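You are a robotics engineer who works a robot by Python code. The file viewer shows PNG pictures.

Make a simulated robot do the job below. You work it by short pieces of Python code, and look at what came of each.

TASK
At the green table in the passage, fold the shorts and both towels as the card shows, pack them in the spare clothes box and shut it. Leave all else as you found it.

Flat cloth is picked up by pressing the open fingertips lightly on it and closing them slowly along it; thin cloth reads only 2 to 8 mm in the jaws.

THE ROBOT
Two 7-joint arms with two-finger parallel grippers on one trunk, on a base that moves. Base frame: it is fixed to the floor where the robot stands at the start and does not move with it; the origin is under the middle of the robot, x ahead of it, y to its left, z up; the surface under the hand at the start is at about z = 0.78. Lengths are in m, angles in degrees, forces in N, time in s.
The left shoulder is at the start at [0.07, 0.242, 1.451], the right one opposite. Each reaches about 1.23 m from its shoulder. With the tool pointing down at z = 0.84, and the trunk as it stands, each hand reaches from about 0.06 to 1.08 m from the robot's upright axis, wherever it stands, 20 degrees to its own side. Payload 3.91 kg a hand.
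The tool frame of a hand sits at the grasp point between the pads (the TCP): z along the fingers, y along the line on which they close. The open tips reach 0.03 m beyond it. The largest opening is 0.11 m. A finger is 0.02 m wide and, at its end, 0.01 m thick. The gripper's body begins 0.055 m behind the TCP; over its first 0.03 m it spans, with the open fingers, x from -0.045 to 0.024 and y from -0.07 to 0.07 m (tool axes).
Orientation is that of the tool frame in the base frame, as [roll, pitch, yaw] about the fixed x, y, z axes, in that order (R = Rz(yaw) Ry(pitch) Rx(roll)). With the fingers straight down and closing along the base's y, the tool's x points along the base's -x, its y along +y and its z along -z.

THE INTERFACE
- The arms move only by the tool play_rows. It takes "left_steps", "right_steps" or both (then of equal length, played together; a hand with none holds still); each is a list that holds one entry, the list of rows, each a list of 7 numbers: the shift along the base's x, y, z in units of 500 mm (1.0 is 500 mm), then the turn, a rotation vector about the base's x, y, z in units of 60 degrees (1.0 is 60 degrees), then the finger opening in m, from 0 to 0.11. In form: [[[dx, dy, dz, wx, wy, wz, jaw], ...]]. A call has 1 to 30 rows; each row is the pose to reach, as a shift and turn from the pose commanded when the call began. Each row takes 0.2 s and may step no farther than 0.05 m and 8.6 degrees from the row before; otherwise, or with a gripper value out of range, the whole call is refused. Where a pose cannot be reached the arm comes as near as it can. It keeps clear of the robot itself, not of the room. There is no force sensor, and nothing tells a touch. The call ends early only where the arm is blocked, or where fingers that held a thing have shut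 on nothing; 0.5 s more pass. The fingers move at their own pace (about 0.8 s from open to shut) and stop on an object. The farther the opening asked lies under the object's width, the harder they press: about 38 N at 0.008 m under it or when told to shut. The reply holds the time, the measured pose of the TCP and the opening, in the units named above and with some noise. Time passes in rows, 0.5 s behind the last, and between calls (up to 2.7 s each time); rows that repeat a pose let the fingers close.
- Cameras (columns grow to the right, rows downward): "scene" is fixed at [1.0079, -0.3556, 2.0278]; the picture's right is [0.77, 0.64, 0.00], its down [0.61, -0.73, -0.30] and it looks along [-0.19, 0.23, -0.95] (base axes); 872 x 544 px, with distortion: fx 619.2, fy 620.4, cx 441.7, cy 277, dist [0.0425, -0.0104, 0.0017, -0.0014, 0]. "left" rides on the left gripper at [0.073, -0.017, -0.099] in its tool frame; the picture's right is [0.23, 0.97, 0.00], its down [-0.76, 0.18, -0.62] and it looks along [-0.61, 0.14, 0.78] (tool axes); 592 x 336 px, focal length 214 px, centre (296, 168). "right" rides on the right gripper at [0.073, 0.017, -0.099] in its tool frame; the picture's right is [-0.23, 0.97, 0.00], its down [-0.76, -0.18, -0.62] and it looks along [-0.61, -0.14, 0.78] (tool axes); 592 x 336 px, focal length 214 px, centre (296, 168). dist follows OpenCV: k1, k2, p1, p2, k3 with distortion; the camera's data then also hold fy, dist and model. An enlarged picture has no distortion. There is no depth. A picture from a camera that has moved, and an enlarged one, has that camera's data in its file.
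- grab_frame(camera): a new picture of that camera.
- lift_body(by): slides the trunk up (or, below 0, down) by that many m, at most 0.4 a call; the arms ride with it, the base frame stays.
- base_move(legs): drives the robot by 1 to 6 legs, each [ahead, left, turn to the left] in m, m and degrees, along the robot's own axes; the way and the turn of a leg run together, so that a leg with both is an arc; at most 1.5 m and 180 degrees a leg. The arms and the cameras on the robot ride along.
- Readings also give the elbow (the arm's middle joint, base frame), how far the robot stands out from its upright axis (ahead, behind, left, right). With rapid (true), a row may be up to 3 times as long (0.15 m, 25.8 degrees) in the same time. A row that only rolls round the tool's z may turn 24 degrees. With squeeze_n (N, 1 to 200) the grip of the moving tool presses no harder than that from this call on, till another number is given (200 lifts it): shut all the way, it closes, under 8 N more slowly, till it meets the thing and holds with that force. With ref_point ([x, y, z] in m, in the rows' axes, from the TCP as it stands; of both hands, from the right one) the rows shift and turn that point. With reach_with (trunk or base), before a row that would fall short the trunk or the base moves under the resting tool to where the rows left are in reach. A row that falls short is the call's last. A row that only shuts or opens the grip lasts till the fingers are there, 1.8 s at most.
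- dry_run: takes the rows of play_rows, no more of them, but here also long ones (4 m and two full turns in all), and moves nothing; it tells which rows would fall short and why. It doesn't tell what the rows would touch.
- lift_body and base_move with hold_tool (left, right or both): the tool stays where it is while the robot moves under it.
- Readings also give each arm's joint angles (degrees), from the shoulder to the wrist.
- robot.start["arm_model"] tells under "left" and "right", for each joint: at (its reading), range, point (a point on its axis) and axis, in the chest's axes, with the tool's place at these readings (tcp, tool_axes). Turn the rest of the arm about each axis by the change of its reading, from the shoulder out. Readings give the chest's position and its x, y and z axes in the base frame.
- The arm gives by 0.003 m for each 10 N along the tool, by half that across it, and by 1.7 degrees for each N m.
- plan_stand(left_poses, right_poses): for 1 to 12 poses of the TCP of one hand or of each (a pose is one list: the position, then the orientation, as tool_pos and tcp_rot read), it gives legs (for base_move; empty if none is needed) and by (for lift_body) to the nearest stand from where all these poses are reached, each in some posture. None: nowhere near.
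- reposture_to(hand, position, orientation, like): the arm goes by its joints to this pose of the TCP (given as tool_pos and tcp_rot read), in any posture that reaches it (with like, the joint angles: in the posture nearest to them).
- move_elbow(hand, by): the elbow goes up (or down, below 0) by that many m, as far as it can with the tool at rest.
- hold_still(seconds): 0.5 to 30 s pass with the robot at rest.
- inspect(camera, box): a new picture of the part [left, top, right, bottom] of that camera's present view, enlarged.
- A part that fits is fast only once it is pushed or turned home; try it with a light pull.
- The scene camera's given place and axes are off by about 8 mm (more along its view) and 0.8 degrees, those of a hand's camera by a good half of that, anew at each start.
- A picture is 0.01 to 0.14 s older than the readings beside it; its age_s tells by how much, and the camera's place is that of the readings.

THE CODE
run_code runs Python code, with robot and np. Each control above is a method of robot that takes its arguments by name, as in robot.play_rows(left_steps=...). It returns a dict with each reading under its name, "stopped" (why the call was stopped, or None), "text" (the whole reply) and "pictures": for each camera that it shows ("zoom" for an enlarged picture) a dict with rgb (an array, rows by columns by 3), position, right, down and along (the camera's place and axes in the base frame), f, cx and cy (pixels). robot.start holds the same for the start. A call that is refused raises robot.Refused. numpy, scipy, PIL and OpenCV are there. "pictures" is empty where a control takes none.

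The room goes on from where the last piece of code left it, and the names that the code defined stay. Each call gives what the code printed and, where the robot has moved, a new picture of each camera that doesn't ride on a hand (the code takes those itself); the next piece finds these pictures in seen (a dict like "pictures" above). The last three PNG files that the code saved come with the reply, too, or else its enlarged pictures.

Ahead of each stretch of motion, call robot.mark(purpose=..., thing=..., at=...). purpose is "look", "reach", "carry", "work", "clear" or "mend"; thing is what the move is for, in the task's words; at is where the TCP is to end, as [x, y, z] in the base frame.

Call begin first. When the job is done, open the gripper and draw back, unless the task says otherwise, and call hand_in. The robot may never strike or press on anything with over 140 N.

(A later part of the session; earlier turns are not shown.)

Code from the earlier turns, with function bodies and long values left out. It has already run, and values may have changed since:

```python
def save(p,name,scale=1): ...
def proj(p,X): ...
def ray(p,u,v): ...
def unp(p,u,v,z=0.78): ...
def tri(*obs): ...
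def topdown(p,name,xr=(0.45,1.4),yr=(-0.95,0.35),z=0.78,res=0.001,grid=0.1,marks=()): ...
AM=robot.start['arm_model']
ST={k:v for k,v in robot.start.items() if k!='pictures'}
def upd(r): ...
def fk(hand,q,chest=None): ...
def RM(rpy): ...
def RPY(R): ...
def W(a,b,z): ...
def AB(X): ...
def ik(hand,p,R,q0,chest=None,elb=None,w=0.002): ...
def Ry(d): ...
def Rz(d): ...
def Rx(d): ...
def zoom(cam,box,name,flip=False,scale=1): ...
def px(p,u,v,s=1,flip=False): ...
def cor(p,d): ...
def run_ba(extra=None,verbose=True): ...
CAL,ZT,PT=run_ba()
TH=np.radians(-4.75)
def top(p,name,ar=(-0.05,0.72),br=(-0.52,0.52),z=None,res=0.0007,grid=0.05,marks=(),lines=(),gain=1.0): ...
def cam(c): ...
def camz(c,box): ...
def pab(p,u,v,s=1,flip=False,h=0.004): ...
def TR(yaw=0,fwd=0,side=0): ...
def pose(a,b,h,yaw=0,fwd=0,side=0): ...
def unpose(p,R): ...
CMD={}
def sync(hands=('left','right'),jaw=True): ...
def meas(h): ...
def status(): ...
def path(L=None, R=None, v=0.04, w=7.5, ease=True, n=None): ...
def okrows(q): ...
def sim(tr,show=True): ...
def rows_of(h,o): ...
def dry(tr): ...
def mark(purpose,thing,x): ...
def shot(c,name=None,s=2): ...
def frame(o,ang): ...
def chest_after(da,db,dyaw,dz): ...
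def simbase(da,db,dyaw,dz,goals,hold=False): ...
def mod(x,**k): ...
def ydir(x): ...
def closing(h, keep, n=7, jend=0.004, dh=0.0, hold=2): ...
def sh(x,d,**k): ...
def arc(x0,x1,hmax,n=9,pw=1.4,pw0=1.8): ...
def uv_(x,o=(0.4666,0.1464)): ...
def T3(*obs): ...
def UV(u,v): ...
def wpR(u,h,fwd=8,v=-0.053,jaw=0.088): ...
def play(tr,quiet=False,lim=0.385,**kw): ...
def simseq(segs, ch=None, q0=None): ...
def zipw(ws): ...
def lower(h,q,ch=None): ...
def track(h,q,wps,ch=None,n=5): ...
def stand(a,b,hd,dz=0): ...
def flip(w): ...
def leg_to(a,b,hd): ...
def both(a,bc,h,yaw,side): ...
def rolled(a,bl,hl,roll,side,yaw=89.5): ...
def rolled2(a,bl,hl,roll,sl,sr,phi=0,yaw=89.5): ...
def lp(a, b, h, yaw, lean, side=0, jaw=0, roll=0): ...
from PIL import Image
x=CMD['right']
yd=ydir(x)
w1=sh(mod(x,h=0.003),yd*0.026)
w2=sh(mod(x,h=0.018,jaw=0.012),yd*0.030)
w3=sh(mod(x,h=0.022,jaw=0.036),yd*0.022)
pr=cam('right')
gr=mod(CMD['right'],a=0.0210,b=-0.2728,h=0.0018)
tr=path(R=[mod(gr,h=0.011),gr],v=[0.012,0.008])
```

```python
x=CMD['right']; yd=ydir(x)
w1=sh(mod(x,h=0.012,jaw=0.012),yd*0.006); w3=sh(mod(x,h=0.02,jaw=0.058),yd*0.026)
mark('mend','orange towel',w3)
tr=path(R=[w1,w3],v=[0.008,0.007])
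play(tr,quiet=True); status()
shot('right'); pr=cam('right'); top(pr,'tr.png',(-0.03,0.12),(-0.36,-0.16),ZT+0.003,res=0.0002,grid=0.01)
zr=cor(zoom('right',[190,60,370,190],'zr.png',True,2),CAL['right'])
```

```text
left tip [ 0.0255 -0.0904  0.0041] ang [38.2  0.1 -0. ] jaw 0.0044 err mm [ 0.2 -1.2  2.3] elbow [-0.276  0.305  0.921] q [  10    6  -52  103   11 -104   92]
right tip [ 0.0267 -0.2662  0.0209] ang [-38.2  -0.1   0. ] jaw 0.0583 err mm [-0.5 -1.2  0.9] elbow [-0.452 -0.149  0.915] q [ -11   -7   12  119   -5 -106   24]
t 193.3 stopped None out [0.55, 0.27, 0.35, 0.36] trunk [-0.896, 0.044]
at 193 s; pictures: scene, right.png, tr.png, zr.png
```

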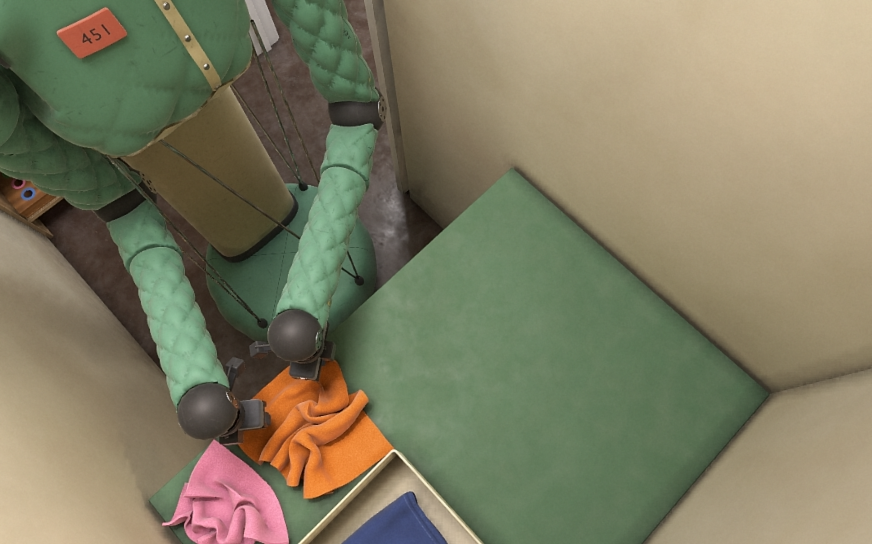

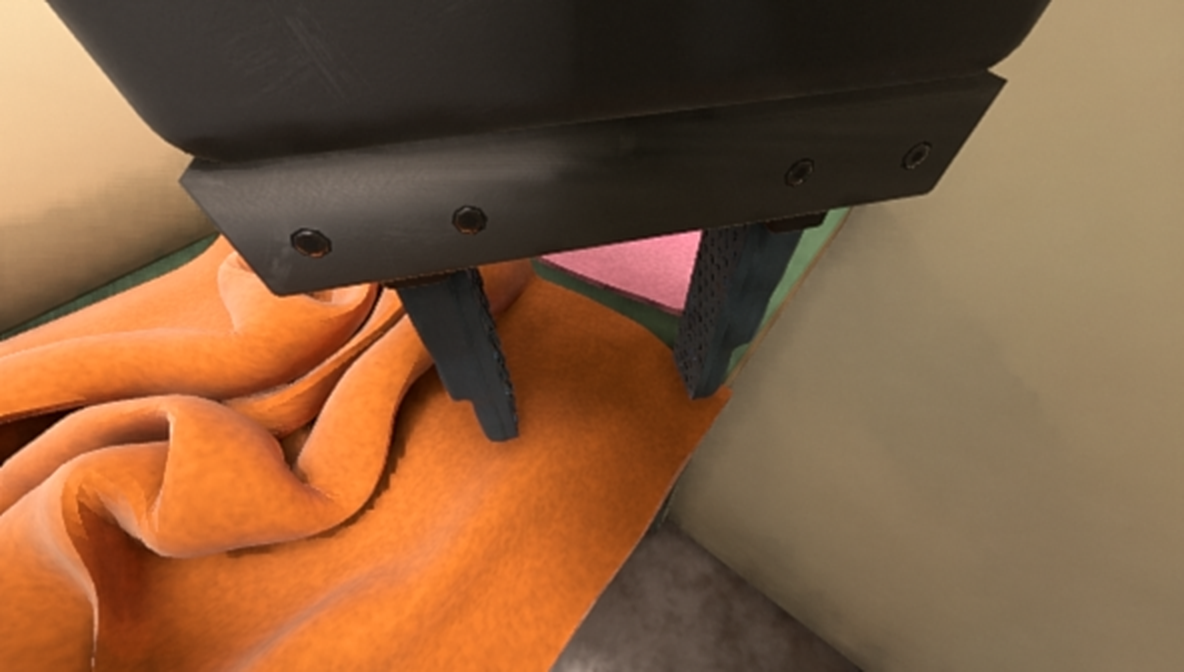

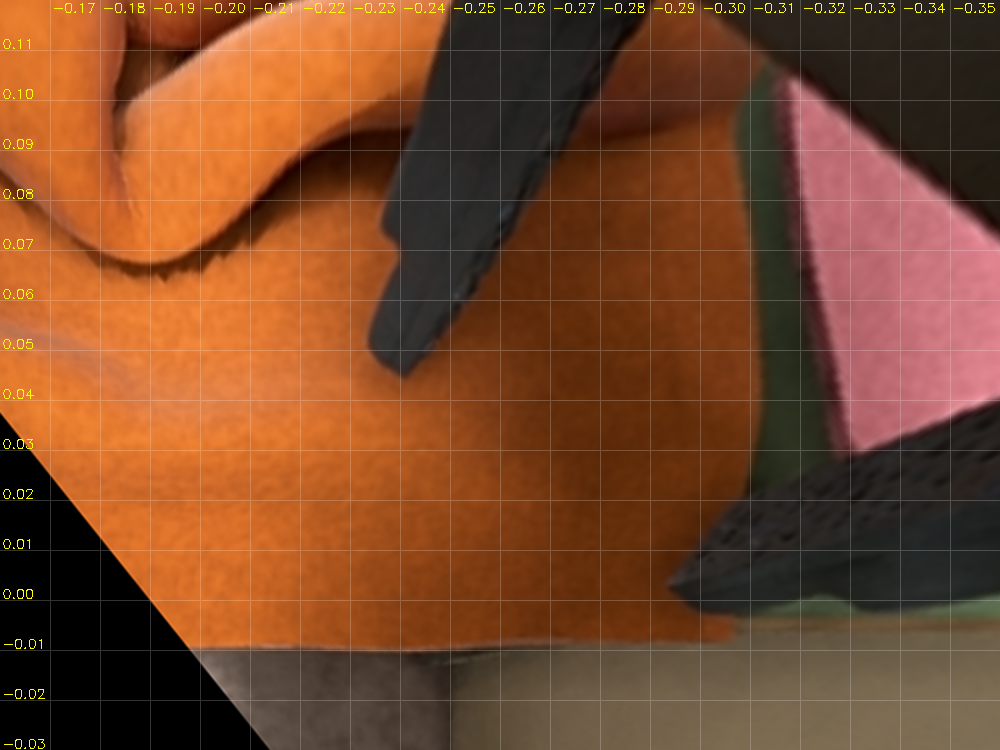

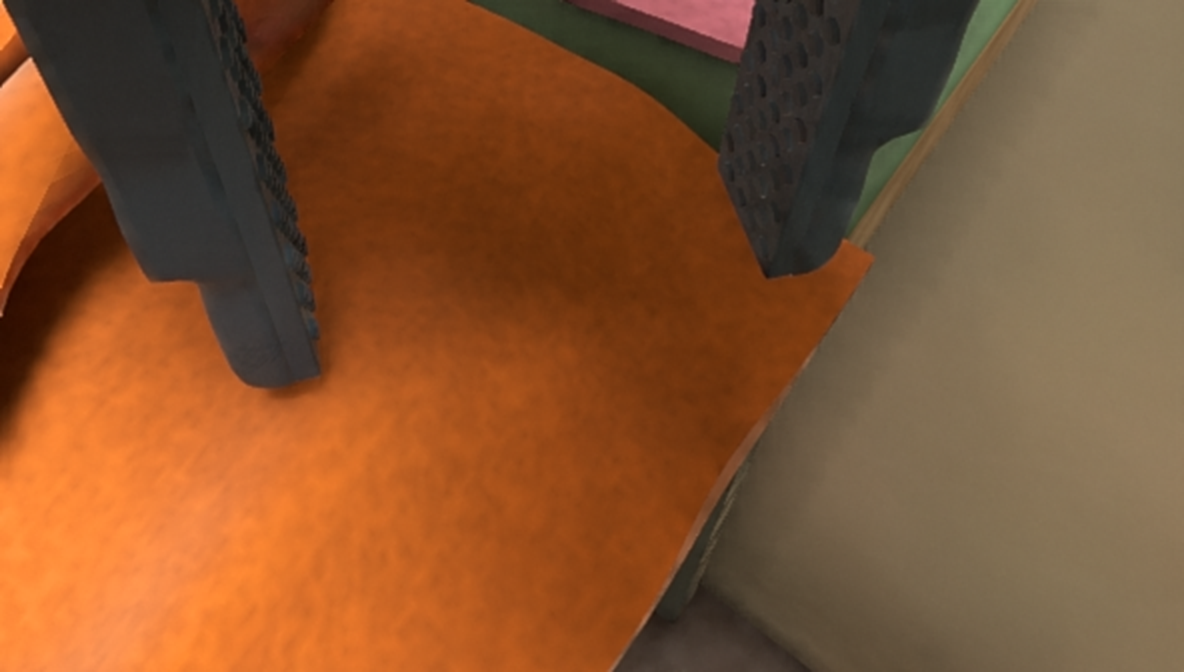

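```python
gr=mod(CMD['right'],a=0.0125,b=-0.2665,h=0.0020,yaw=-6,jaw=0.054)
mark('mend','orange towel',gr)
tr=path(R=[mod(gr,h=0.012),gr],v=[0.02,0.008])
play(tr); status(); shot('right','r0.png')
c=closing('right',+1,n=9)
play({'right':c[:4]},quiet=True); shot('right','r1.png')
play({'right':c[4:]},quiet=True); status()
shot('right')
```

```text
right 9 rows; err 0.0 elbow b -0.24 -0.162 z min 0.914 qmin [ -14.   -5.    5.  117.   -3. -106.    3.] qmax [ -11.    3.   11.  118.    5. -104.   21.] end elbow [-0.48  -0.24   0.918]
left tip [ 0.0256 -0.0903  0.0041] ang [38.2  0.1 -0.1] jaw 0.0044 err mm [ 0.3 -1.2  2.3] elbow [-0.276  0.305  0.921] q [  10    6  -52  103   11 -104   92]
right tip [ 0.0122 -0.2678  0.0048] ang [-5.8  0.2 -0. ] jaw 0.0542 err mm [-0.3 -1.3  2.8] elbow [-0.484 -0.241  0.918] q [ -14    3    5  118    4 -104    3]
t 195.7 stopped None out [0.55, 0.27, 0.35, 0.36] trunk [-0.896, 0.044]
left tip [ 0.0256 -0.0903  0.0041] ang [38.2  0.1 -0.1] jaw 0.0044 err mm [ 0.3 -1.2  2.3] elbow [-0.276  0.305  0.921] q [  10    6  -52  103   11 -104   92]
right tip [ 0.0122 -0.2678  0.0048] ang [-5.8  0.2 -0. ] jaw 0.0542 err mm [-0.3 -1.3  2.8] elbow [-0.484 -0.241  0.918] q [ -14    3    5  118    4 -104    3]
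t 195.7 stopped None out [0.55, 0.27, 0.35, 0.36] trunk [-0.896, 0.044]
left tip [ 0.0255 -0.0905  0.0041] ang [38.2  0.1 -0. ] jaw 0.0044 err mm [ 0.2 -1.3  2.3] elbow [-0.276  0.305  0.921] q [  10    6  -52  103   11 -104   92]
right tip [ 0.0145 -0.2441  0.0052] ang [-5.8 -0.   0. ] jaw 0.0065 err mm [-0.6 -2.5  3.2] elbow [-0.481 -0.229  0.917] q [ -14    2    3  118    3 -104    4]
t 198.3 stopped None out [0.55, 0.27, 0.35, 0.34] trunk [-0.896, 0.044]
at 198 s; pictures: scene, r0.png, r1.png, right.png
```

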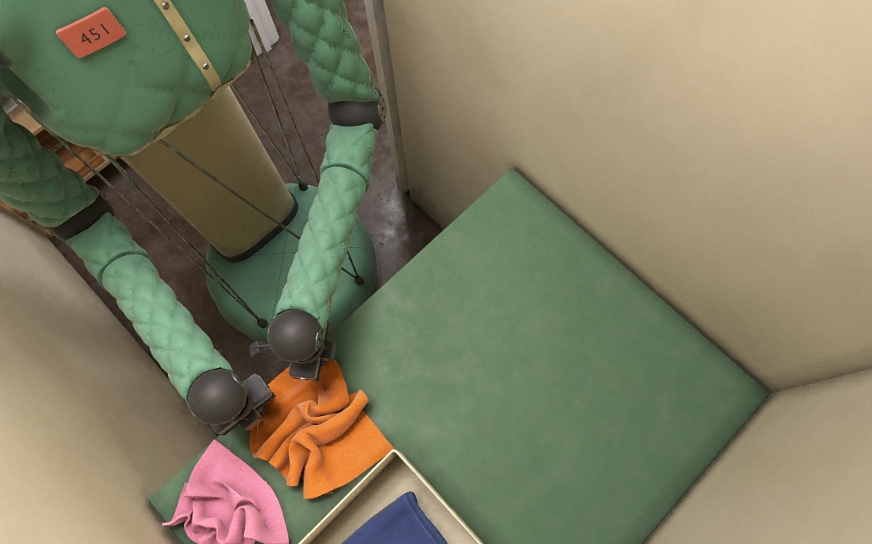

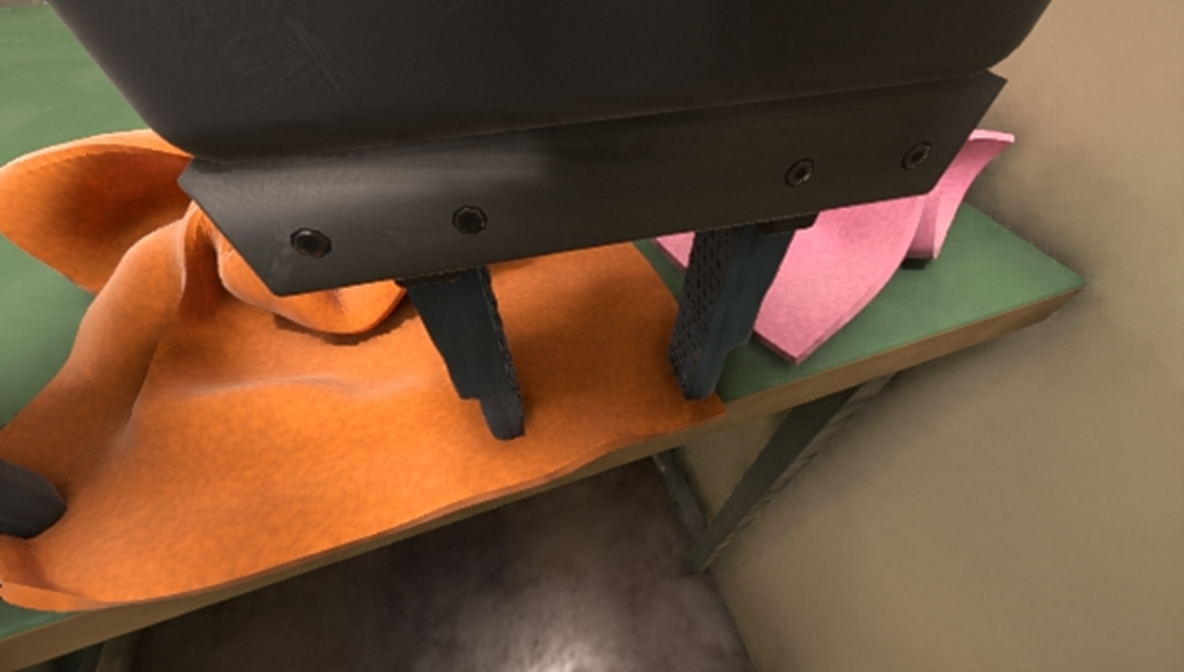

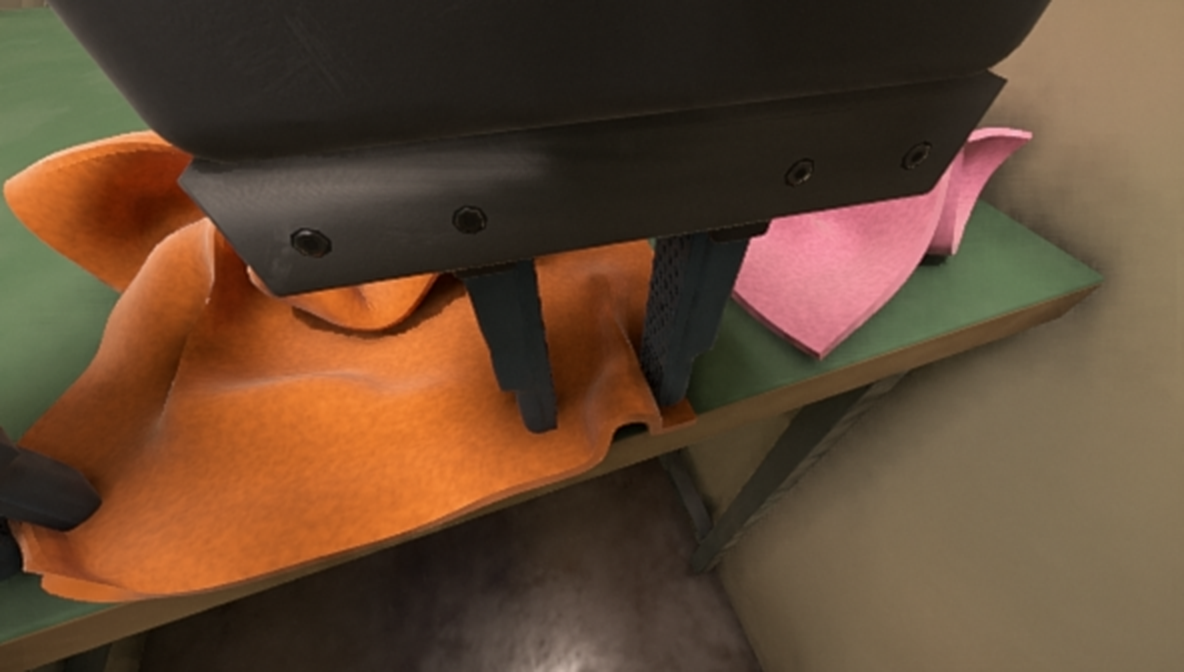

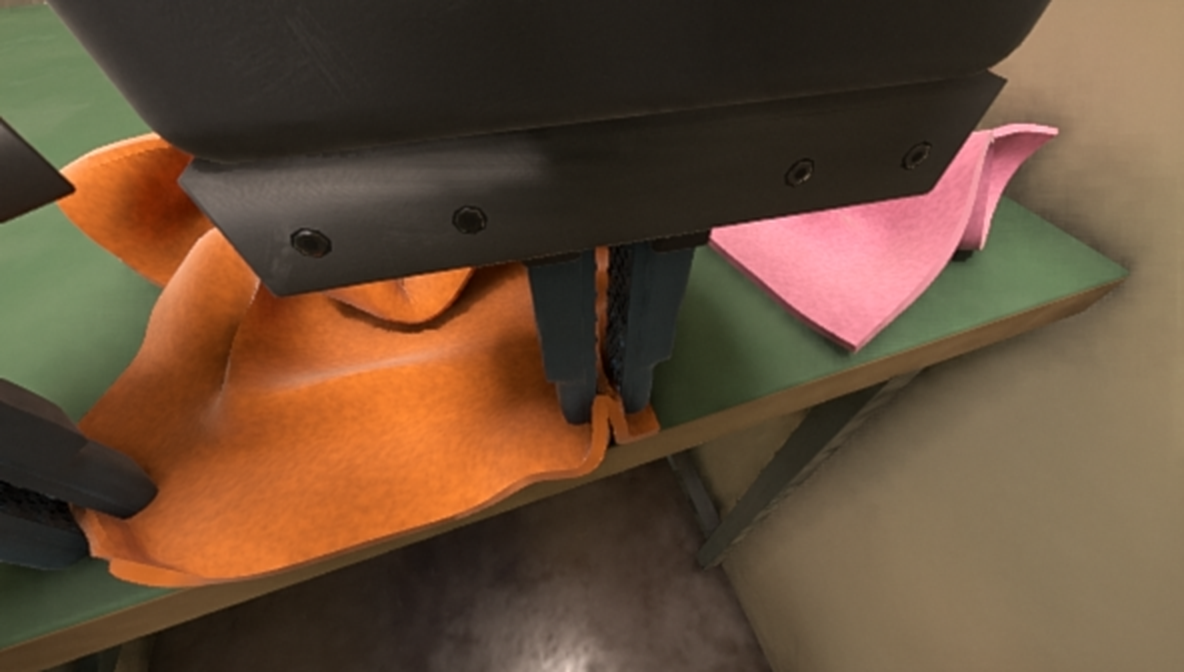

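```python
def two(a,b,h,lean,sp=0.162,yl=38,yr=-6,da=0.008,jaw=0): return (lp(a+da,b+sp/2,h,yl,lean,jaw=jaw),lp(a,b-sp/2,h,yr,lean,jaw=jaw))
up=[two(0.03,-0.165,0.05,5,0.156),two(0.07,-0.13,0.2,25),two(0.14,-0.04,0.40,45),two(0.25,0.06,0.56,58),two(0.36,0.11,0.62,60)]
z=zipw(up); tr=path(L=z['left'],R=z['right'],v=0.04); sim(tr); print(len(tr['left']))
```

```text
left 21 rows; err 0.0 elbow b 0.305 0.471 z min 0.923 qmin [  11.    6.  -54.  103.   -3. -113.   73.] qmax [ 48.  22. -28. 136.  13. -98.  93.] end elbow [0.003 0.471 1.133]
right 21 rows; err 0.0 elbow b -0.228 -0.056 z min 0.909 qmin [ -13.  -15.  -19.  117.  -20. -106.    4.] qmax [ 38.   2.   3. 143.   3. -99.  14.] end elbow [-0.042 -0.056  1.064]
arm-arm min 0.154
21
at 198 s; pictures: none, as the robot has not moved
```

```python
def two(a,b,h,lean,sp=0.162,yl=38,yr=-6,da=0.008,jaw=0,rl=0,rr=0): return (lp(a+da,b+sp/2,h,yl,lean,jaw=jaw,roll=rl),lp(a,b-sp/2,h,yr,lean,jaw=jaw,roll=rr))
qL=np.array(ST['left_joint angles']); qR=np.array(ST['right_joint angles'])
for yl in (10,38,60):
  for rl in (0,15,30):
    for B in (0.06,0.10):
        up=[two(0.03,-0.165,0.05,5,0.156),two(0.07,-0.13,0.2,25,yl=(38+yl)/2,rl=rl/2),two(0.14,-0.04,0.40,45,yl=yl,rl=rl),two(0.25,0.04,0.56,58,yl=yl,rl=rl),two(0.36,B,0.62,60,yl=yl,rl=rl)]
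        dn=[two(0.2,B,0.42,50,yl=yl,rl=rl),two(0.02,B,0.22,35,yl=yl,rl=rl),two(0.14,B,0.03,5,yl=yl,rl=rl/2)]
        q,s=track('left',qL,zipw(up)['left']); q2,s2=track('left',q,zipw(dn)['left'])
        print(yl,rl,B,s,'|',s2)
```

```text
10 0 0.06 eb[0.31 0.50] q2min 6 q4[103 135] q6min -113 q7[56 92] err 0.000 | eb[0.50 0.59] q2min 27 q4[106 140] q6min -102 q7[58 73] err 0.000
10 0 0.1 eb[0.31 0.52] q2min 6 q4[103 135] q6min -113 q7[54 92] err 0.000 | eb[0.53 0.62] q2min 30 q4[107 142] q6min -99 q7[56 72] err 0.000
10 15 0.06 eb[0.24 0.34] q2min -1 q4[103 133] q6min -115 q7[17 92] err 0.000 | eb[0.30 0.38] q2min 4 q4[105 138] q6min -106 q7[18 34] err 0.000
10 15 0.1 eb[0.24 0.34] q2min -1 q4[103 133] q6min -115 q7[15 92] err 0.000 | eb[0.32 0.40] q2min 6 q4[106 140] q6min -105 q7[16 31] err 0.000
10 30 0.06 eb[0.31 0.56] q2min 6 q4[103 130] q6min -115 q7[78 112] err 0.000 | eb[0.49 0.56] q2min 27 q4[103 135] q6min -115 q7[81 114] err 0.000
10 30 0.1 eb[0.31 0.60] q2min 6 q4[103 130] q6min -115 q7[76 112] err 0.000 | eb[0.54 0.60] q2min 32 q4[105 137] q6min -113 q7[80 111] err 0.000
38 0 0.06 eb[0.31 0.44] q2min 6 q4[103 135] q6min -113 q7[75 93] err 0.000 | eb[0.44 0.54] q2min 20 q4[106 141] q6min -103 q7[76 90] err 0.000
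38 0 0.1 eb[0.31 0.46] q2min 6 q4[103 135] q6min -113 q7[73 93] err 0.000 | eb[0.47 0.57] q2min 23 q4[107 142] q6min -101 q7[75 89] err 0.000
38 15 0.06 eb[0.26 0.33] q2min 1 q4[103 133] q6min -115 q7[45 93] err 0.000 | eb[0.30 0.39] q2min 4 q4[105 138] q6min -106 q7[46 62] err 0.000
38 15 0.1 eb[0.26 0.33] q2min 1 q4[103 133] q6min -115 q7[44 93] err 0.000 | eb[0.32 0.40] q2min 6 q4[106 140] q6min -105 q7[45 59] err 0.000
38 30 0.06 eb[0.21 0.32] q2min -5 q4[103 130] q6min -115 q7[30 93] err 0.000 | eb[0.25 0.35] q2min -2 q4[103 135] q6min -107 q7[31 52] err 0.000
38 30 0.1 eb[0.21 0.32] q2min -5 q4[103 130] q6min -115 q7[29 93] err 0.000 | eb[0.26 0.37] q2min -0 q4[105 137] q6min -106 q7[30 49] err 0.000
60 0 0.06 eb[0.31 0.39] q2min 6 q4[103 135] q6min -112 q7[90 101] err 0.000 | eb[0.39 0.49] q2min 14 q4[106 140] q6min -104 q7[91 103] err 0.000
60 0 0.1 eb[0.31 0.41] q2min 6 q4[103 135] q6min -112 q7[88 101] err 0.000 | eb[0.42 0.51] q2min 16 q4[107 142] q6min -102 q7[89 101] err 0.000
60 15 0.06 eb[0.27 0.32] q2min 1 q4[103 133] q6min -115 q7[67 99] err 0.000 | eb[0.30 0.39] q2min 4 q4[105 138] q6min -106 q7[68 84] err 0.000
60 15 0.1 eb[0.27 0.32] q2min 1 q4[103 133] q6min -115 q7[66 99] err 0.000 | eb[0.32 0.40] q2min 6 q4[106 140] q6min -105 q7[66 81] err 0.000
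60 30 0.06 eb[0.23 0.31] q2min -3 q4[103 130] q6min -115 q7[52 97] err 0.000 | eb[0.25 0.35] q2min -2 q4[103 135] q6min -107 q7[53 75] err 0.000
60 30 0.1 eb[0.23 0.31] q2min -3 q4[103 130] q6min -115 q7[51 97] err 0.000 | eb[0.27 0.37] q2min -0 q4[105 137] q6min -106 q7[52 72] err 0.000
at 198 s; pictures: none, as the robot has not moved
```

```python
def two(a,b,h,lean,roll=0,sp=0.162,yl=38,yr=-6,da=0.008,jaw=0): return (lp(a+da,b+sp/2,h,yl,lean,jaw=jaw,roll=roll),lp(a,b-sp/2,h,yr,lean,jaw=jaw,roll=roll))
B=0.09
up=[two(0.028,-0.166,0.05,12,0,0.156),two(0.06,-0.14,0.18,36,4),two(0.14,-0.05,0.38,56,12),two(0.26,0.04,0.55,64,20),two(0.37,B,0.63,66,24)]
dn=[two(0.2,B,0.42,55,24),two(0.02,B,0.22,42,24),two(0.14,B,0.03,5,18)]
simseq([zipw(up),zipw(dn[:2]),zipw(dn[2:])])
print(np.round(up[-1],2))
```

```text
left 21 rows; err 0.0 elbow b 0.31 0.495 z min 0.922 qmin [  10.    6.  -63.  104.  -19. -111.   62.] qmax [ 54.  26. -41. 134.   9. -98.  95.] end elbow [0.025 0.495 1.18 ]
right 21 rows; err 0.0025 elbow b -0.649 -0.154 z min 0.915 qmin [ -18.   -5.  -78.  119.    3. -102.    4.] qmax [ 73.  59.   5. 144.  22. -78. 100.] end elbow [ 0.055 -0.487  1.329]
arm-arm min 0.154
--
left 15 rows; err 0.0 elbow b 0.499 0.562 z min 1.005 qmin [  14.   26.  -61.  121.  -20. -110.   63.] qmax [ 52.  35. -42. 138.   2. -99.  85.] end elbow [-0.264  0.562  1.005]
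right 15 rows; err 0.0 elbow b -0.558 -0.491 z min 1.132 qmin [ 39.  36. -87. 121.  -3. -82.  97.] qmax [ 71.  45. -66. 140.  21. -78. 111.] end elbow [-0.131 -0.558  1.132]
arm-arm min 0.153
--
left 7 rows; err 0.0 elbow b 0.459 0.555 z min 0.969 qmin [  14.   22.  -59.  104.  -17. -110.   81.] qmax [  17.   34.  -45.  136.   11. -109.   85.] end elbow [-0.22   0.459  0.969]
right 7 rows; err 0.0 elbow b -0.561 -0.508 z min 1.138 qmin [ 39.  38. -90. 106.   1. -75.  80.] qmax [ 50.  45. -87. 138.  53. -57. 110.] end elbow [-0.046 -0.508  1.164]
arm-arm min 0.153
--
[[  0.38   0.17   0.63  40.07  65.24 -27.48   0.  ]
 [  0.37   0.01   0.63 -48.98  51.95  52.92   0.  ]]
at 198 s; pictures: none, as the robot has not moved
```

```python
print(np.array(AM['left']['range']).tolist(), np.array(AM['right']['range']).tolist())
z=zipw(up); tr=path(L=z['left'],R=z['right']); res=sim(tr,False)
for i in range(len(tr['left'])):
    print(np.round(tr['left'][i][:6],2),np.round(res['left'][i][0]),round(res['left'][i][3][3][1],3),'|',np.round(res['right'][i][0]),round(res['right'][i][3][3][1],3))
```

```text
[[-66.0, 170.0], [-23.0, 147.0], [-147.0, 147.0], [2.0, 144.0], [-164.0, 164.0], [-115.0, 115.0], [-172.0, 172.0]] [[-66.0, 170.0], [-23.0, 147.0], [-147.0, 147.0], [2.0, 144.0], [-164.0, 164.0], [-115.0, 115.0], [-172.0, 172.0]]
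[ 0.03 -0.09  0.02 38.11  2.82 -2.35] [  10.    6.  -53.  104.    9. -103.   92.] 0.31 | [ -14.    2.    3.  119.    3. -102.    4.] -0.227
[ 0.03 -0.09  0.05 38.54  8.63 -6.87] [  11.    8.  -55.  108.    4. -102.   94.] 0.321 | [-16.   2.   4. 124.   3. -97.   4.] -0.226
[  0.04  -0.08   0.08  39.35  15.03 -11.3 ] [  12.    9.  -57.  112.   -1. -102.   95.] 0.332 | [-17.   1.   4. 128.   4. -93.   4.] -0.222
[  0.05  -0.08   0.12  40.63  21.88 -15.68] [  13.   10.  -59.  116.   -7. -102.   95.] 0.344 | [-18.   1.   5. 132.   5. -88.   4.] -0.215
[  0.06  -0.06   0.16  41.92  28.07 -19.44] [  15.   11.  -61.  120.  -12. -103.   95.] 0.355 | [-18.  -0.   5. 136.   6. -84.   4.] -0.206
[  0.07  -0.05   0.2   42.91  32.8  -22.24] [  18.   12.  -62.  123.  -15. -105.   94.] 0.364 | [-17.  -1.   4. 138.   7. -83.   5.] -0.198
[  0.09  -0.04   0.24  43.91  36.93 -24.9 ] [  20.   14.  -63.  125.  -17. -106.   92.] 0.375 | [-16.  -2.   3. 141.   6. -82.   6.] -0.186
[  0.1   -0.02   0.27  44.89  40.65 -27.36] [  22.   15.  -62.  128.  -19. -107.   90.] 0.387 | [-14.  -4.   2. 142.   5. -82.   7.] -0.171
[  0.11  -0.01   0.31  45.73  44.   -29.42] [  25.   16.  -62.  130.  -19. -108.   88.] 0.399 | [-11.  -5.   0. 144.   3. -82.   8.] -0.154
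[  0.13   0.01   0.34  46.34  47.   -30.87] [  27.   17.  -61.  132.  -19. -108.   86.] 0.41 | [ 17.  52. -44. 144.   5. -78.  77.] -0.613
[  0.15   0.03   0.37  46.62  49.69 -31.5 ] [  30.   18.  -59.  133.  -18. -109.   83.] 0.419 | [ 52.  59. -78. 144.   7. -79.  99.] -0.649
[  0.16   0.04   0.41  46.55  52.13 -31.51] [  33.   19.  -57.  134.  -16. -110.   81.] 0.426 | [ 55.  57. -76. 144.   9. -81.  99.] -0.637
[  0.18   0.06   0.44  46.29  54.38 -31.5 ] [  36.   20.  -55.  134.  -14. -111.   78.] 0.435 | [ 57.  54. -74. 143.  12. -82.  99.] -0.622
[  0.2    0.08   0.47  45.88  56.43 -31.46] [  38.   21.  -53.  134.  -12. -110.   76.] 0.445 | [ 60.  51. -72. 141.  14. -83. 100.] -0.605
[  0.22   0.09   0.5   45.35  58.3  -31.42] [  41.   22.  -51.  133.   -9. -110.   73.] 0.456 | [ 62.  49. -71. 139.  15. -84. 100.] -0.587
[  0.25   0.11   0.53  44.75  59.96 -31.36] [  44.   23.  -48.  132.   -7. -108.   71.] 0.466 | [ 64.  46. -69. 137.  17. -84.  99.] -0.569
[  0.27   0.12   0.55  44.12  61.41 -31.28] [  46.   24.  -46.  130.   -4. -106.   69.] 0.476 | [ 66.  44. -68. 134.  18. -84.  99.] -0.551
[  0.3    0.14   0.58  43.25  62.71 -30.71] [  48.   25.  -44.  128.   -2. -104.   67.] 0.484 | [ 68.  41. -67. 130.  19. -84.  98.] -0.533
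[  0.33   0.15   0.6   42.1   63.85 -29.6 ] [  50.   25.  -43.  125.    0. -102.   65.] 0.49 | [ 70.  39. -66. 126.  20. -83.  98.] -0.515
[  0.36   0.16   0.62  40.77  64.83 -28.21] [  53.   26.  -42.  121.    2. -100.   63.] 0.494 | [ 72.  36. -66. 122.  21. -81.  97.] -0.497
[  0.38   0.17   0.63  40.07  65.24 -27.48] [ 54.  26. -41. 119.   3. -98.  62.] 0.495 | [ 73.  35. -65. 120.  22. -80.  96.] -0.487
at 198 s; pictures: none, as the robot has not moved
```

```python
def stepback(a,b,hd=0,n=8):
    c=AB([*ST['robot x, y, heading'][:2],0]); q={h:np.array(ST[h+'_joint angles'],float) for h in ('left','right')}
    for s in np.linspace(1/n,1,n):
        ch=stand(c[0]+(a-c[0])*s,c[1]+(b-c[1])*s,hd)
        for h in q: q[h]=ik(h,*pose(*CMD[h][:6]),q[h],ch)[0]
    return ch,q
B=0.09
for ab in ((-0.60,0.036),(-0.65,0.036),(-0.65,-0.02)):
  ch,q=stepback(*ab); print(ab,{h:(q[h].round(),AB(fk(h,q[h],ch)[2][3]).round(3)) for h in q})
  up=[two(0.028,-0.166,0.05,8,0,0.156),two(0.07,-0.13,0.18,25),two(0.16,-0.03,0.38,45),two(0.27,0.05,0.54,55),two(0.37,B,0.63,58)]
  dn=[two(0.2,B,0.42,48),two(0.02,B,0.22,32),two(0.14,B,0.03,0)]
  for h in q:
    for pre in ([],['l']):
        q1,s=track(h,q[h],pre+zipw(up)[h],ch); q2,s2=track(h,q1,zipw(dn)[h],ch); print(' ',h,pre,s,'|',s2)
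    q1,s=track(h,q[h],zipw(up)[h]+['l'],ch); q2,s2=track(h,q1,zipw(dn)[h],ch); print(' ',h,'after',s,'|',s2)
```

```text
(-0.6, 0.036) {'left': (array([  21.,    2.,  -47.,   87.,   16., -100.,   85.]), array([-0.32 ,  0.27 ,  0.953])), 'right': (array([   2.,    2.,    2.,  102.,    2., -104.,    5.]), array([-0.477, -0.228,  0.913]))}
  left [] eb[0.27 0.43] q2min 2 q4[88 117] q6min -101 q7[70 88] err 0.000 | eb[0.43 0.52] q2min 18 q4[86 127] q6min -98 q7[71 83] err 0.000
  left ['l'] eb[0.18 0.32] q2min -8 q4[87 117] q6min -102 q7[56 72] err 0.000 | eb[0.33 0.39] q2min 6 q4[86 127] q6min -103 q7[57 63] err 0.000
  left after eb[0.22 0.43] q2min -6 q4[88 117] q6min -101 q7[43 88] err 0.000 | eb[0.22 0.23] q2min -6 q4[86 127] q6min -104 q7[43 45] err 0.000
  right [] eb[-0.23 -0.08] q2min -12 q4[96 123] q6min -104 q7[4 15] err 0.000 | eb[-0.12 -0.08] q2min -12 q4[84 124] q6min -103 q7[15 19] err 0.000
  right ['l'] eb[-0.21 -0.07] q2min -14 q4[96 123] q6min -105 q7[2 14] err 0.000 | eb[-0.10 -0.07] q2min -14 q4[84 124] q6min -102 q7[14 17] err 0.000
  right after eb[-0.23 -0.08] q2min -13 q4[96 123] q6min -104 q7[4 15] err 0.000 | eb[-0.11 -0.08] q2min -13 q4[84 124] q6min -103 q7[15 19] err 0.000
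(-0.65, 0.036) {'left': (array([ 25.,   0., -45.,  80.,  18., -98.,  83.]), array([-0.335,  0.256,  0.97 ])), 'right': (array([   7.,    2.,    2.,   96.,    2., -104.,    5.]), array([-0.479, -0.228,  0.92 ]))}
  left [] eb[0.26 0.42] q2min 1 q4[82 111] q6min -98 q7[68 86] err 0.000 | eb[0.41 0.51] q2min 16 q4[79 122] q6min -96 q7[68 82] err 0.000
  left ['l'] eb[0.17 0.31] q2min -10 q4[80 111] q6min -100 q7[55 70] err 0.000 | eb[0.31 0.37] q2min 4 q4[79 122] q6min -101 q7[55 61] err 0.000
  left after eb[0.22 0.42] q2min -6 q4[82 111] q6min -98 q7[43 86] err 0.000 | eb[0.22 0.23] q2min -6 q4[79 122] q6min -101 q7[43 44] err 0.000
  right [] eb[-0.23 -0.09] q2min -12 q4[88 117] q6min -103 q7[4 16] err 0.000 | eb[-0.11 -0.09] q2min -12 q4[76 119] q6min -100 q7[16 19] err 0.000
  right ['l'] eb[-0.21 -0.07] q2min -13 q4[88 117] q6min -104 q7[2 15] err 0.000 | eb[-0.09 -0.07] q2min -14 q4[76 119] q6min -100 q7[14 16] err 0.000
  right after eb[-0.23 -0.08] q2min -12 q4[88 117] q6min -103 q7[4 16] err 0.000 | eb[-0.10 -0.08] q2min -12 q4[76 119] q6min -100 q7[15 18] err 0.000
(-0.65, -0.02) {'left': (array([ 23.,   5., -44.,  85.,  19., -98.,  81.]), array([-0.346,  0.244,  0.964])), 'right': (array([   7.,   -1.,   -1.,   96.,   -1., -104.,    7.]), array([-0.479, -0.253,  0.92 ]))}
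  left [] eb[0.25 0.40] q2min 5 q4[86 113] q6min -98 q7[66 84] err 0.000 | eb[0.39 0.49] q2min 20 q4[80 123] q6min -95 q7[66 79] err 0.000
  left ['l'] eb[0.14 0.28] q2min -7 q4[85 113] q6min -101 q7[51 66] err 0.000 | eb[0.27 0.32] q2min 6 q4[80 123] q6min -101 q7[51 56] err 0.000
  left after eb[0.19 0.40] q2min -3 q4[86 113] q6min -98 q7[40 84] err 0.000 | eb[0.19 0.20] q2min -3 q4[80 123] q6min -102 q7[40 41] err 0.000
  right [] eb[-0.25 -0.11] q2min -15 q4[85 116] q6min -103 q7[7 19] err 0.000 | eb[-0.14 -0.11] q2min -15 q4[73 116] q6min -99 q7[19 22] err 0.000
  right ['l'] eb[-0.26 -0.11] q2min -15 q4[85 116] q6min -104 q7[8 19] err 0.000 | eb[-0.14 -0.11] q2min -15 q4[73 116] q6min -99 q7[19 22] err 0.000
  right after eb[-0.25 -0.11] q2min -16 q4[85 116] q6min -103 q7[7 19] err 0.000 | eb[-0.13 -0.11] q2min -16 q4[73 116] q6min -99 q7[18 21] err 0.000
at 198 s; pictures: none, as the robot has not moved
```

```python
l,r_=two(0.03,-0.166,0.05,8,0,0.156)
mark('carry','orange towel',l)
play(path(L=[l],R=[r_],v=0.02),quiet=True); status()
shot('right')
assert ST['left_jaw' if 'left_jaw' in ST else [k for k in ST if k.startswith('left') and ('open' in k or 'jaw' in k or 'grip' in k)][0]]>0.002
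r=robot.base_move(legs=[leg_to(-0.60,0.03,0)],hold_tool='both'); upd(r); print(r['stopped']); status(); print(AB([*ST['robot x, y, heading'][:2],0]),ST['robot x, y, heading'][2]-np.degrees(TH))
shot('left')
```

```text
left tip [ 0.037  -0.0889  0.0518] ang [38.4  6.2 -4.8] jaw 0.0044 err mm [-1.  -0.9  1.8] elbow [-0.265  0.316  0.924] q [  11    7  -54  108    7 -104   94]
right tip [ 0.0293 -0.2451  0.051 ] ang [-5.8  7.9  0.7] jaw 0.0065 err mm [-0.7 -1.1  1. ] elbow [-0.487 -0.229  0.918] q [ -14    2    3  124    3 -102    4]
t 200.2 stopped None out [0.54, 0.27, 0.37, 0.34] trunk [-0.896, 0.044]
None
left tip [ 0.0378 -0.0886  0.0516] ang [38.2  6.2 -4.8] jaw 0.0044 err mm [-0.2 -0.6  1.6] elbow [-0.317  0.285  0.953] q [  21    4  -48   95   12 -100   87]
right tip [ 0.0299 -0.2453  0.0503] ang [-5.9  7.8  0.7] jaw 0.0065 err mm [-0.1 -1.3  0.3] elbow [-0.487 -0.234  0.911] q [   1    2    2  110    2 -102    5]
t 203.6 stopped None out [0.68, 0.27, 0.34, 0.33] trunk [-0.895, 0.045]
[-0.60550256  0.02925991  0.        ] 0.04999999999999982
at 204 s; pictures: scene, right.png, left.png
```

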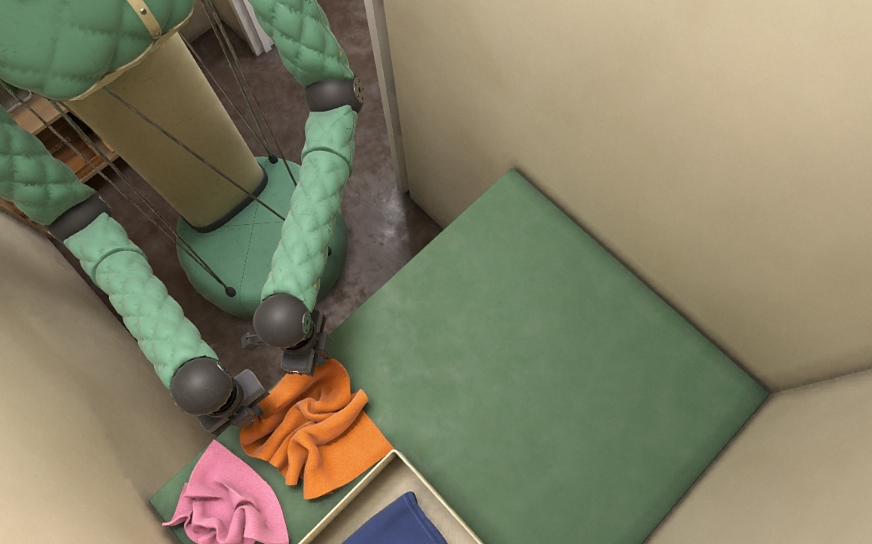

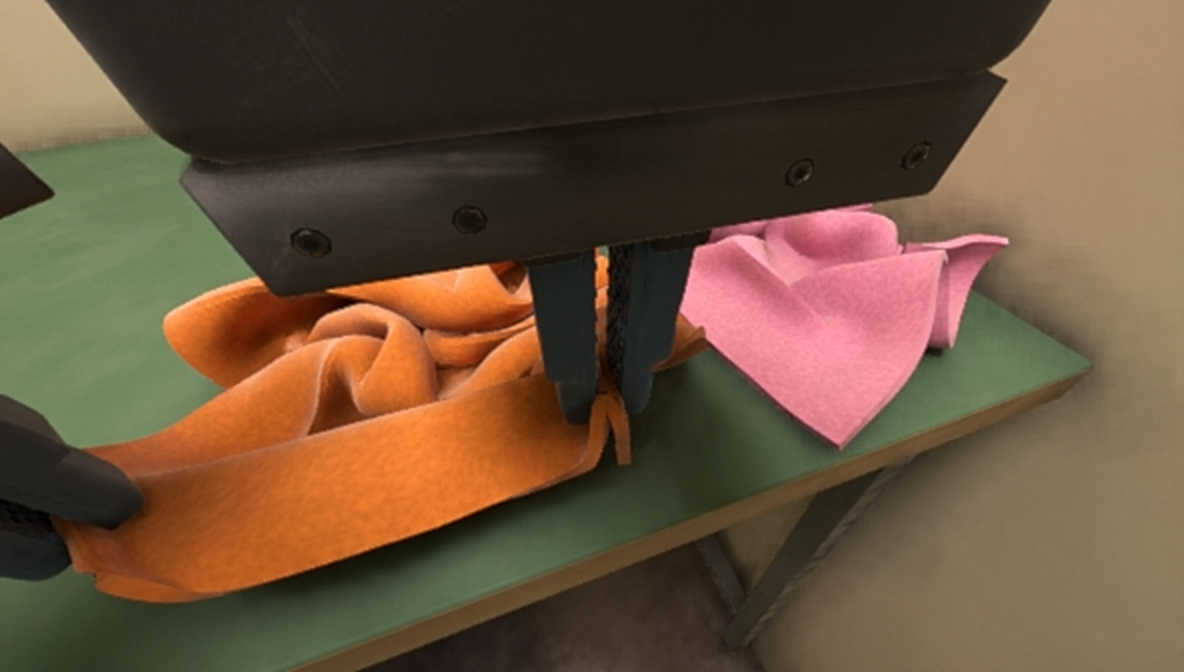

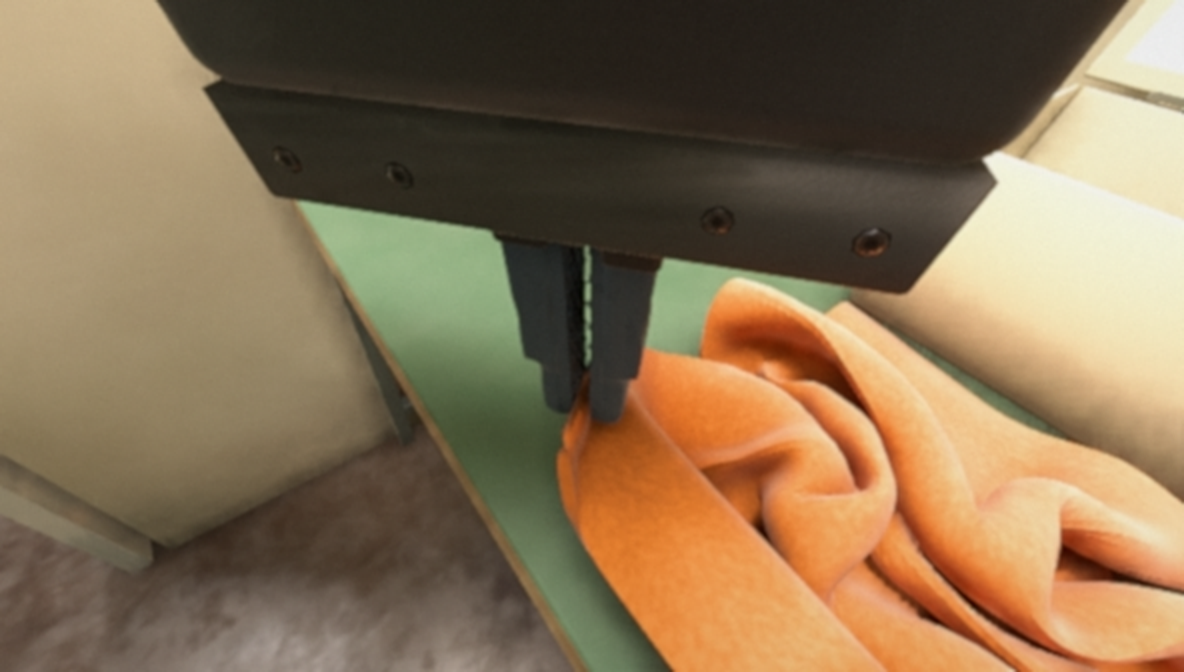

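```python
r=robot.move_elbow(hand='left',by=-0.1); upd(r); print(r['stopped']); status()
def two(a,b,h,lean,roll=0,sp=0.155,yl=38,yr=-6,da=0.008,jaw=0): return (lp(a+da,b+sp/2,h,yl,lean,jaw=jaw,roll=roll),lp(a,b-sp/2,h,yr,lean,jaw=jaw,roll=roll))
B=0.09
up=[two(0.08,-0.14,0.18,22),two(0.16,-0.04,0.38,40),two(0.26,0.05,0.55,48),two(0.35,B,0.64,50)]
z=zipw(up); tr=path(L=z['left'],R=z['right'],v=0.035); res=sim(tr)
```

```text
None
left tip [ 0.0366 -0.0898  0.0521] ang [38.2  6.1 -4.8] jaw 0.0044 err mm [-1.4 -1.8  2.1] elbow [-0.36   0.24   0.938] q [  16   -1  -41   95    4 -102   80]
right tip [ 0.0293 -0.2461  0.0509] ang [-5.9  7.9  0.7] jaw 0.0065 err mm [-0.7 -2.1  0.9] elbow [-0.487 -0.234  0.911] q [   1    2    2  110    2 -102    5]
t 204.4 stopped None out [0.68, 0.27, 0.32, 0.33] trunk [-0.895, 0.045]
left 22 rows; err 0.0 elbow b 0.242 0.356 z min 0.94 qmin [  16.   -1.  -41.   96.   -1. -104.   61.] qmax [  56.   10.  -22.  116.   12. -100.   80.] end elbow [-0.071  0.355  1.177]
right 22 rows; err 0.0 elbow b -0.232 -0.08 z min 0.912 qmin [   2.  -13.  -12.   95.  -13. -104.    5.] qmax [  52.    2.    2.  122.    2. -100.   16.] end elbow [-0.097 -0.08   1.155]
arm-arm min 0.155
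at 205 s; pictures: scene
```

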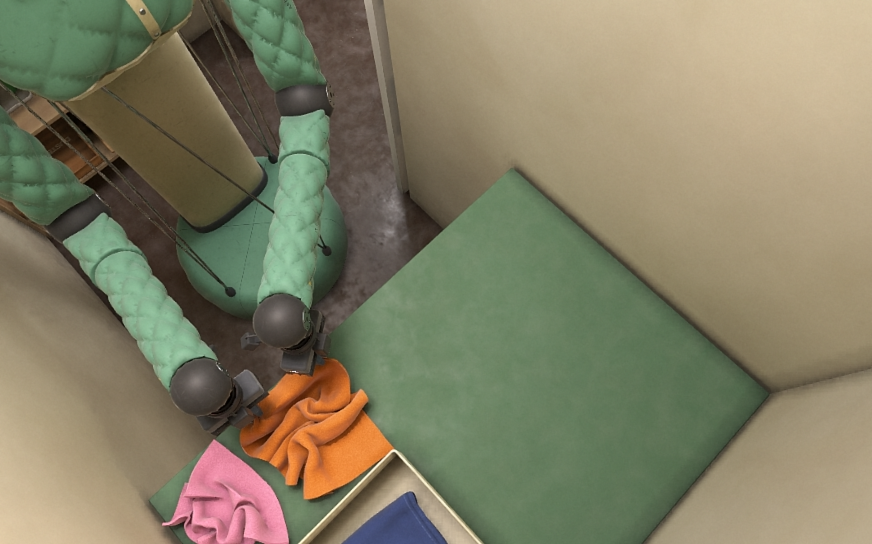

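```python
up=[two(0.07,-0.14,0.18,22),two(0.14,-0.05,0.38,42),two(0.21,0.055,0.55,52),two(0.33,B,0.64,52)]
z=zipw(up); tr=path(L=z['left'],R=z['right'],v=0.033)
mark('carry','orange towel',up[-1][0])
play(tr); status(); shot('left'); shot('right')
ps=cam('scene'); Image.fromarray(ps['rgb']).resize((1744,1088)).save('scene.png')
```

```text
left 23 rows; err 0.0 elbow b 0.242 0.37 z min 0.94 qmin [  16.   -1.  -41.   96.   -2. -104.   62.] qmax [  54.   12.  -22.  121.   11. -100.   80.] end elbow [-0.08   0.362  1.164]
right 23 rows; err 0.0 elbow b -0.232 -0.077 z min 0.912 qmin [   2.  -14.  -15.   99.  -15. -103.    5.] qmax [ 50.   2.   2. 125.   2. -99.  15.] end elbow [-0.109 -0.077  1.14 ]
arm-arm min 0.155
left tip [0.3387 0.1649 0.6413] ang [ 51.6  38.2 -38.2] jaw 0.0044 err mm [ 0.7 -2.6  1.3] elbow [-0.079  0.356  1.164] q [  54   10  -21  104   11 -102   62]
right tip [0.33   0.0101 0.6398] ang [-9.1 51.6  7.1] jaw 0.0065 err mm [ 0.  -2.4 -0.2] elbow [-0.102 -0.102  1.139] q [  50  -11  -15  102  -11 -102   18]
t 210.5 stopped None out [0.95, 0.27, 0.41, 0.32] trunk [-0.895, 0.045]
left tip [0.3387 0.1649 0.6413] ang [ 51.6  38.2 -38.2] jaw 0.0044 err mm [ 0.7 -2.6  1.3] elbow [-0.079  0.356  1.164] q [  54   10  -21  104   11 -102   62]
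right tip [0.33   0.0101 0.6398] ang [-9.1 51.6  7.1] jaw 0.0065 err mm [ 0.  -2.4 -0.2] elbow [-0.102 -0.102  1.139] q [  50  -11  -15  102  -11 -102   18]
t 210.5 stopped None out [0.95, 0.27, 0.41, 0.32] trunk [-0.895, 0.045]
at 214 s; pictures: scene, left.png, right.png, scene.png
```

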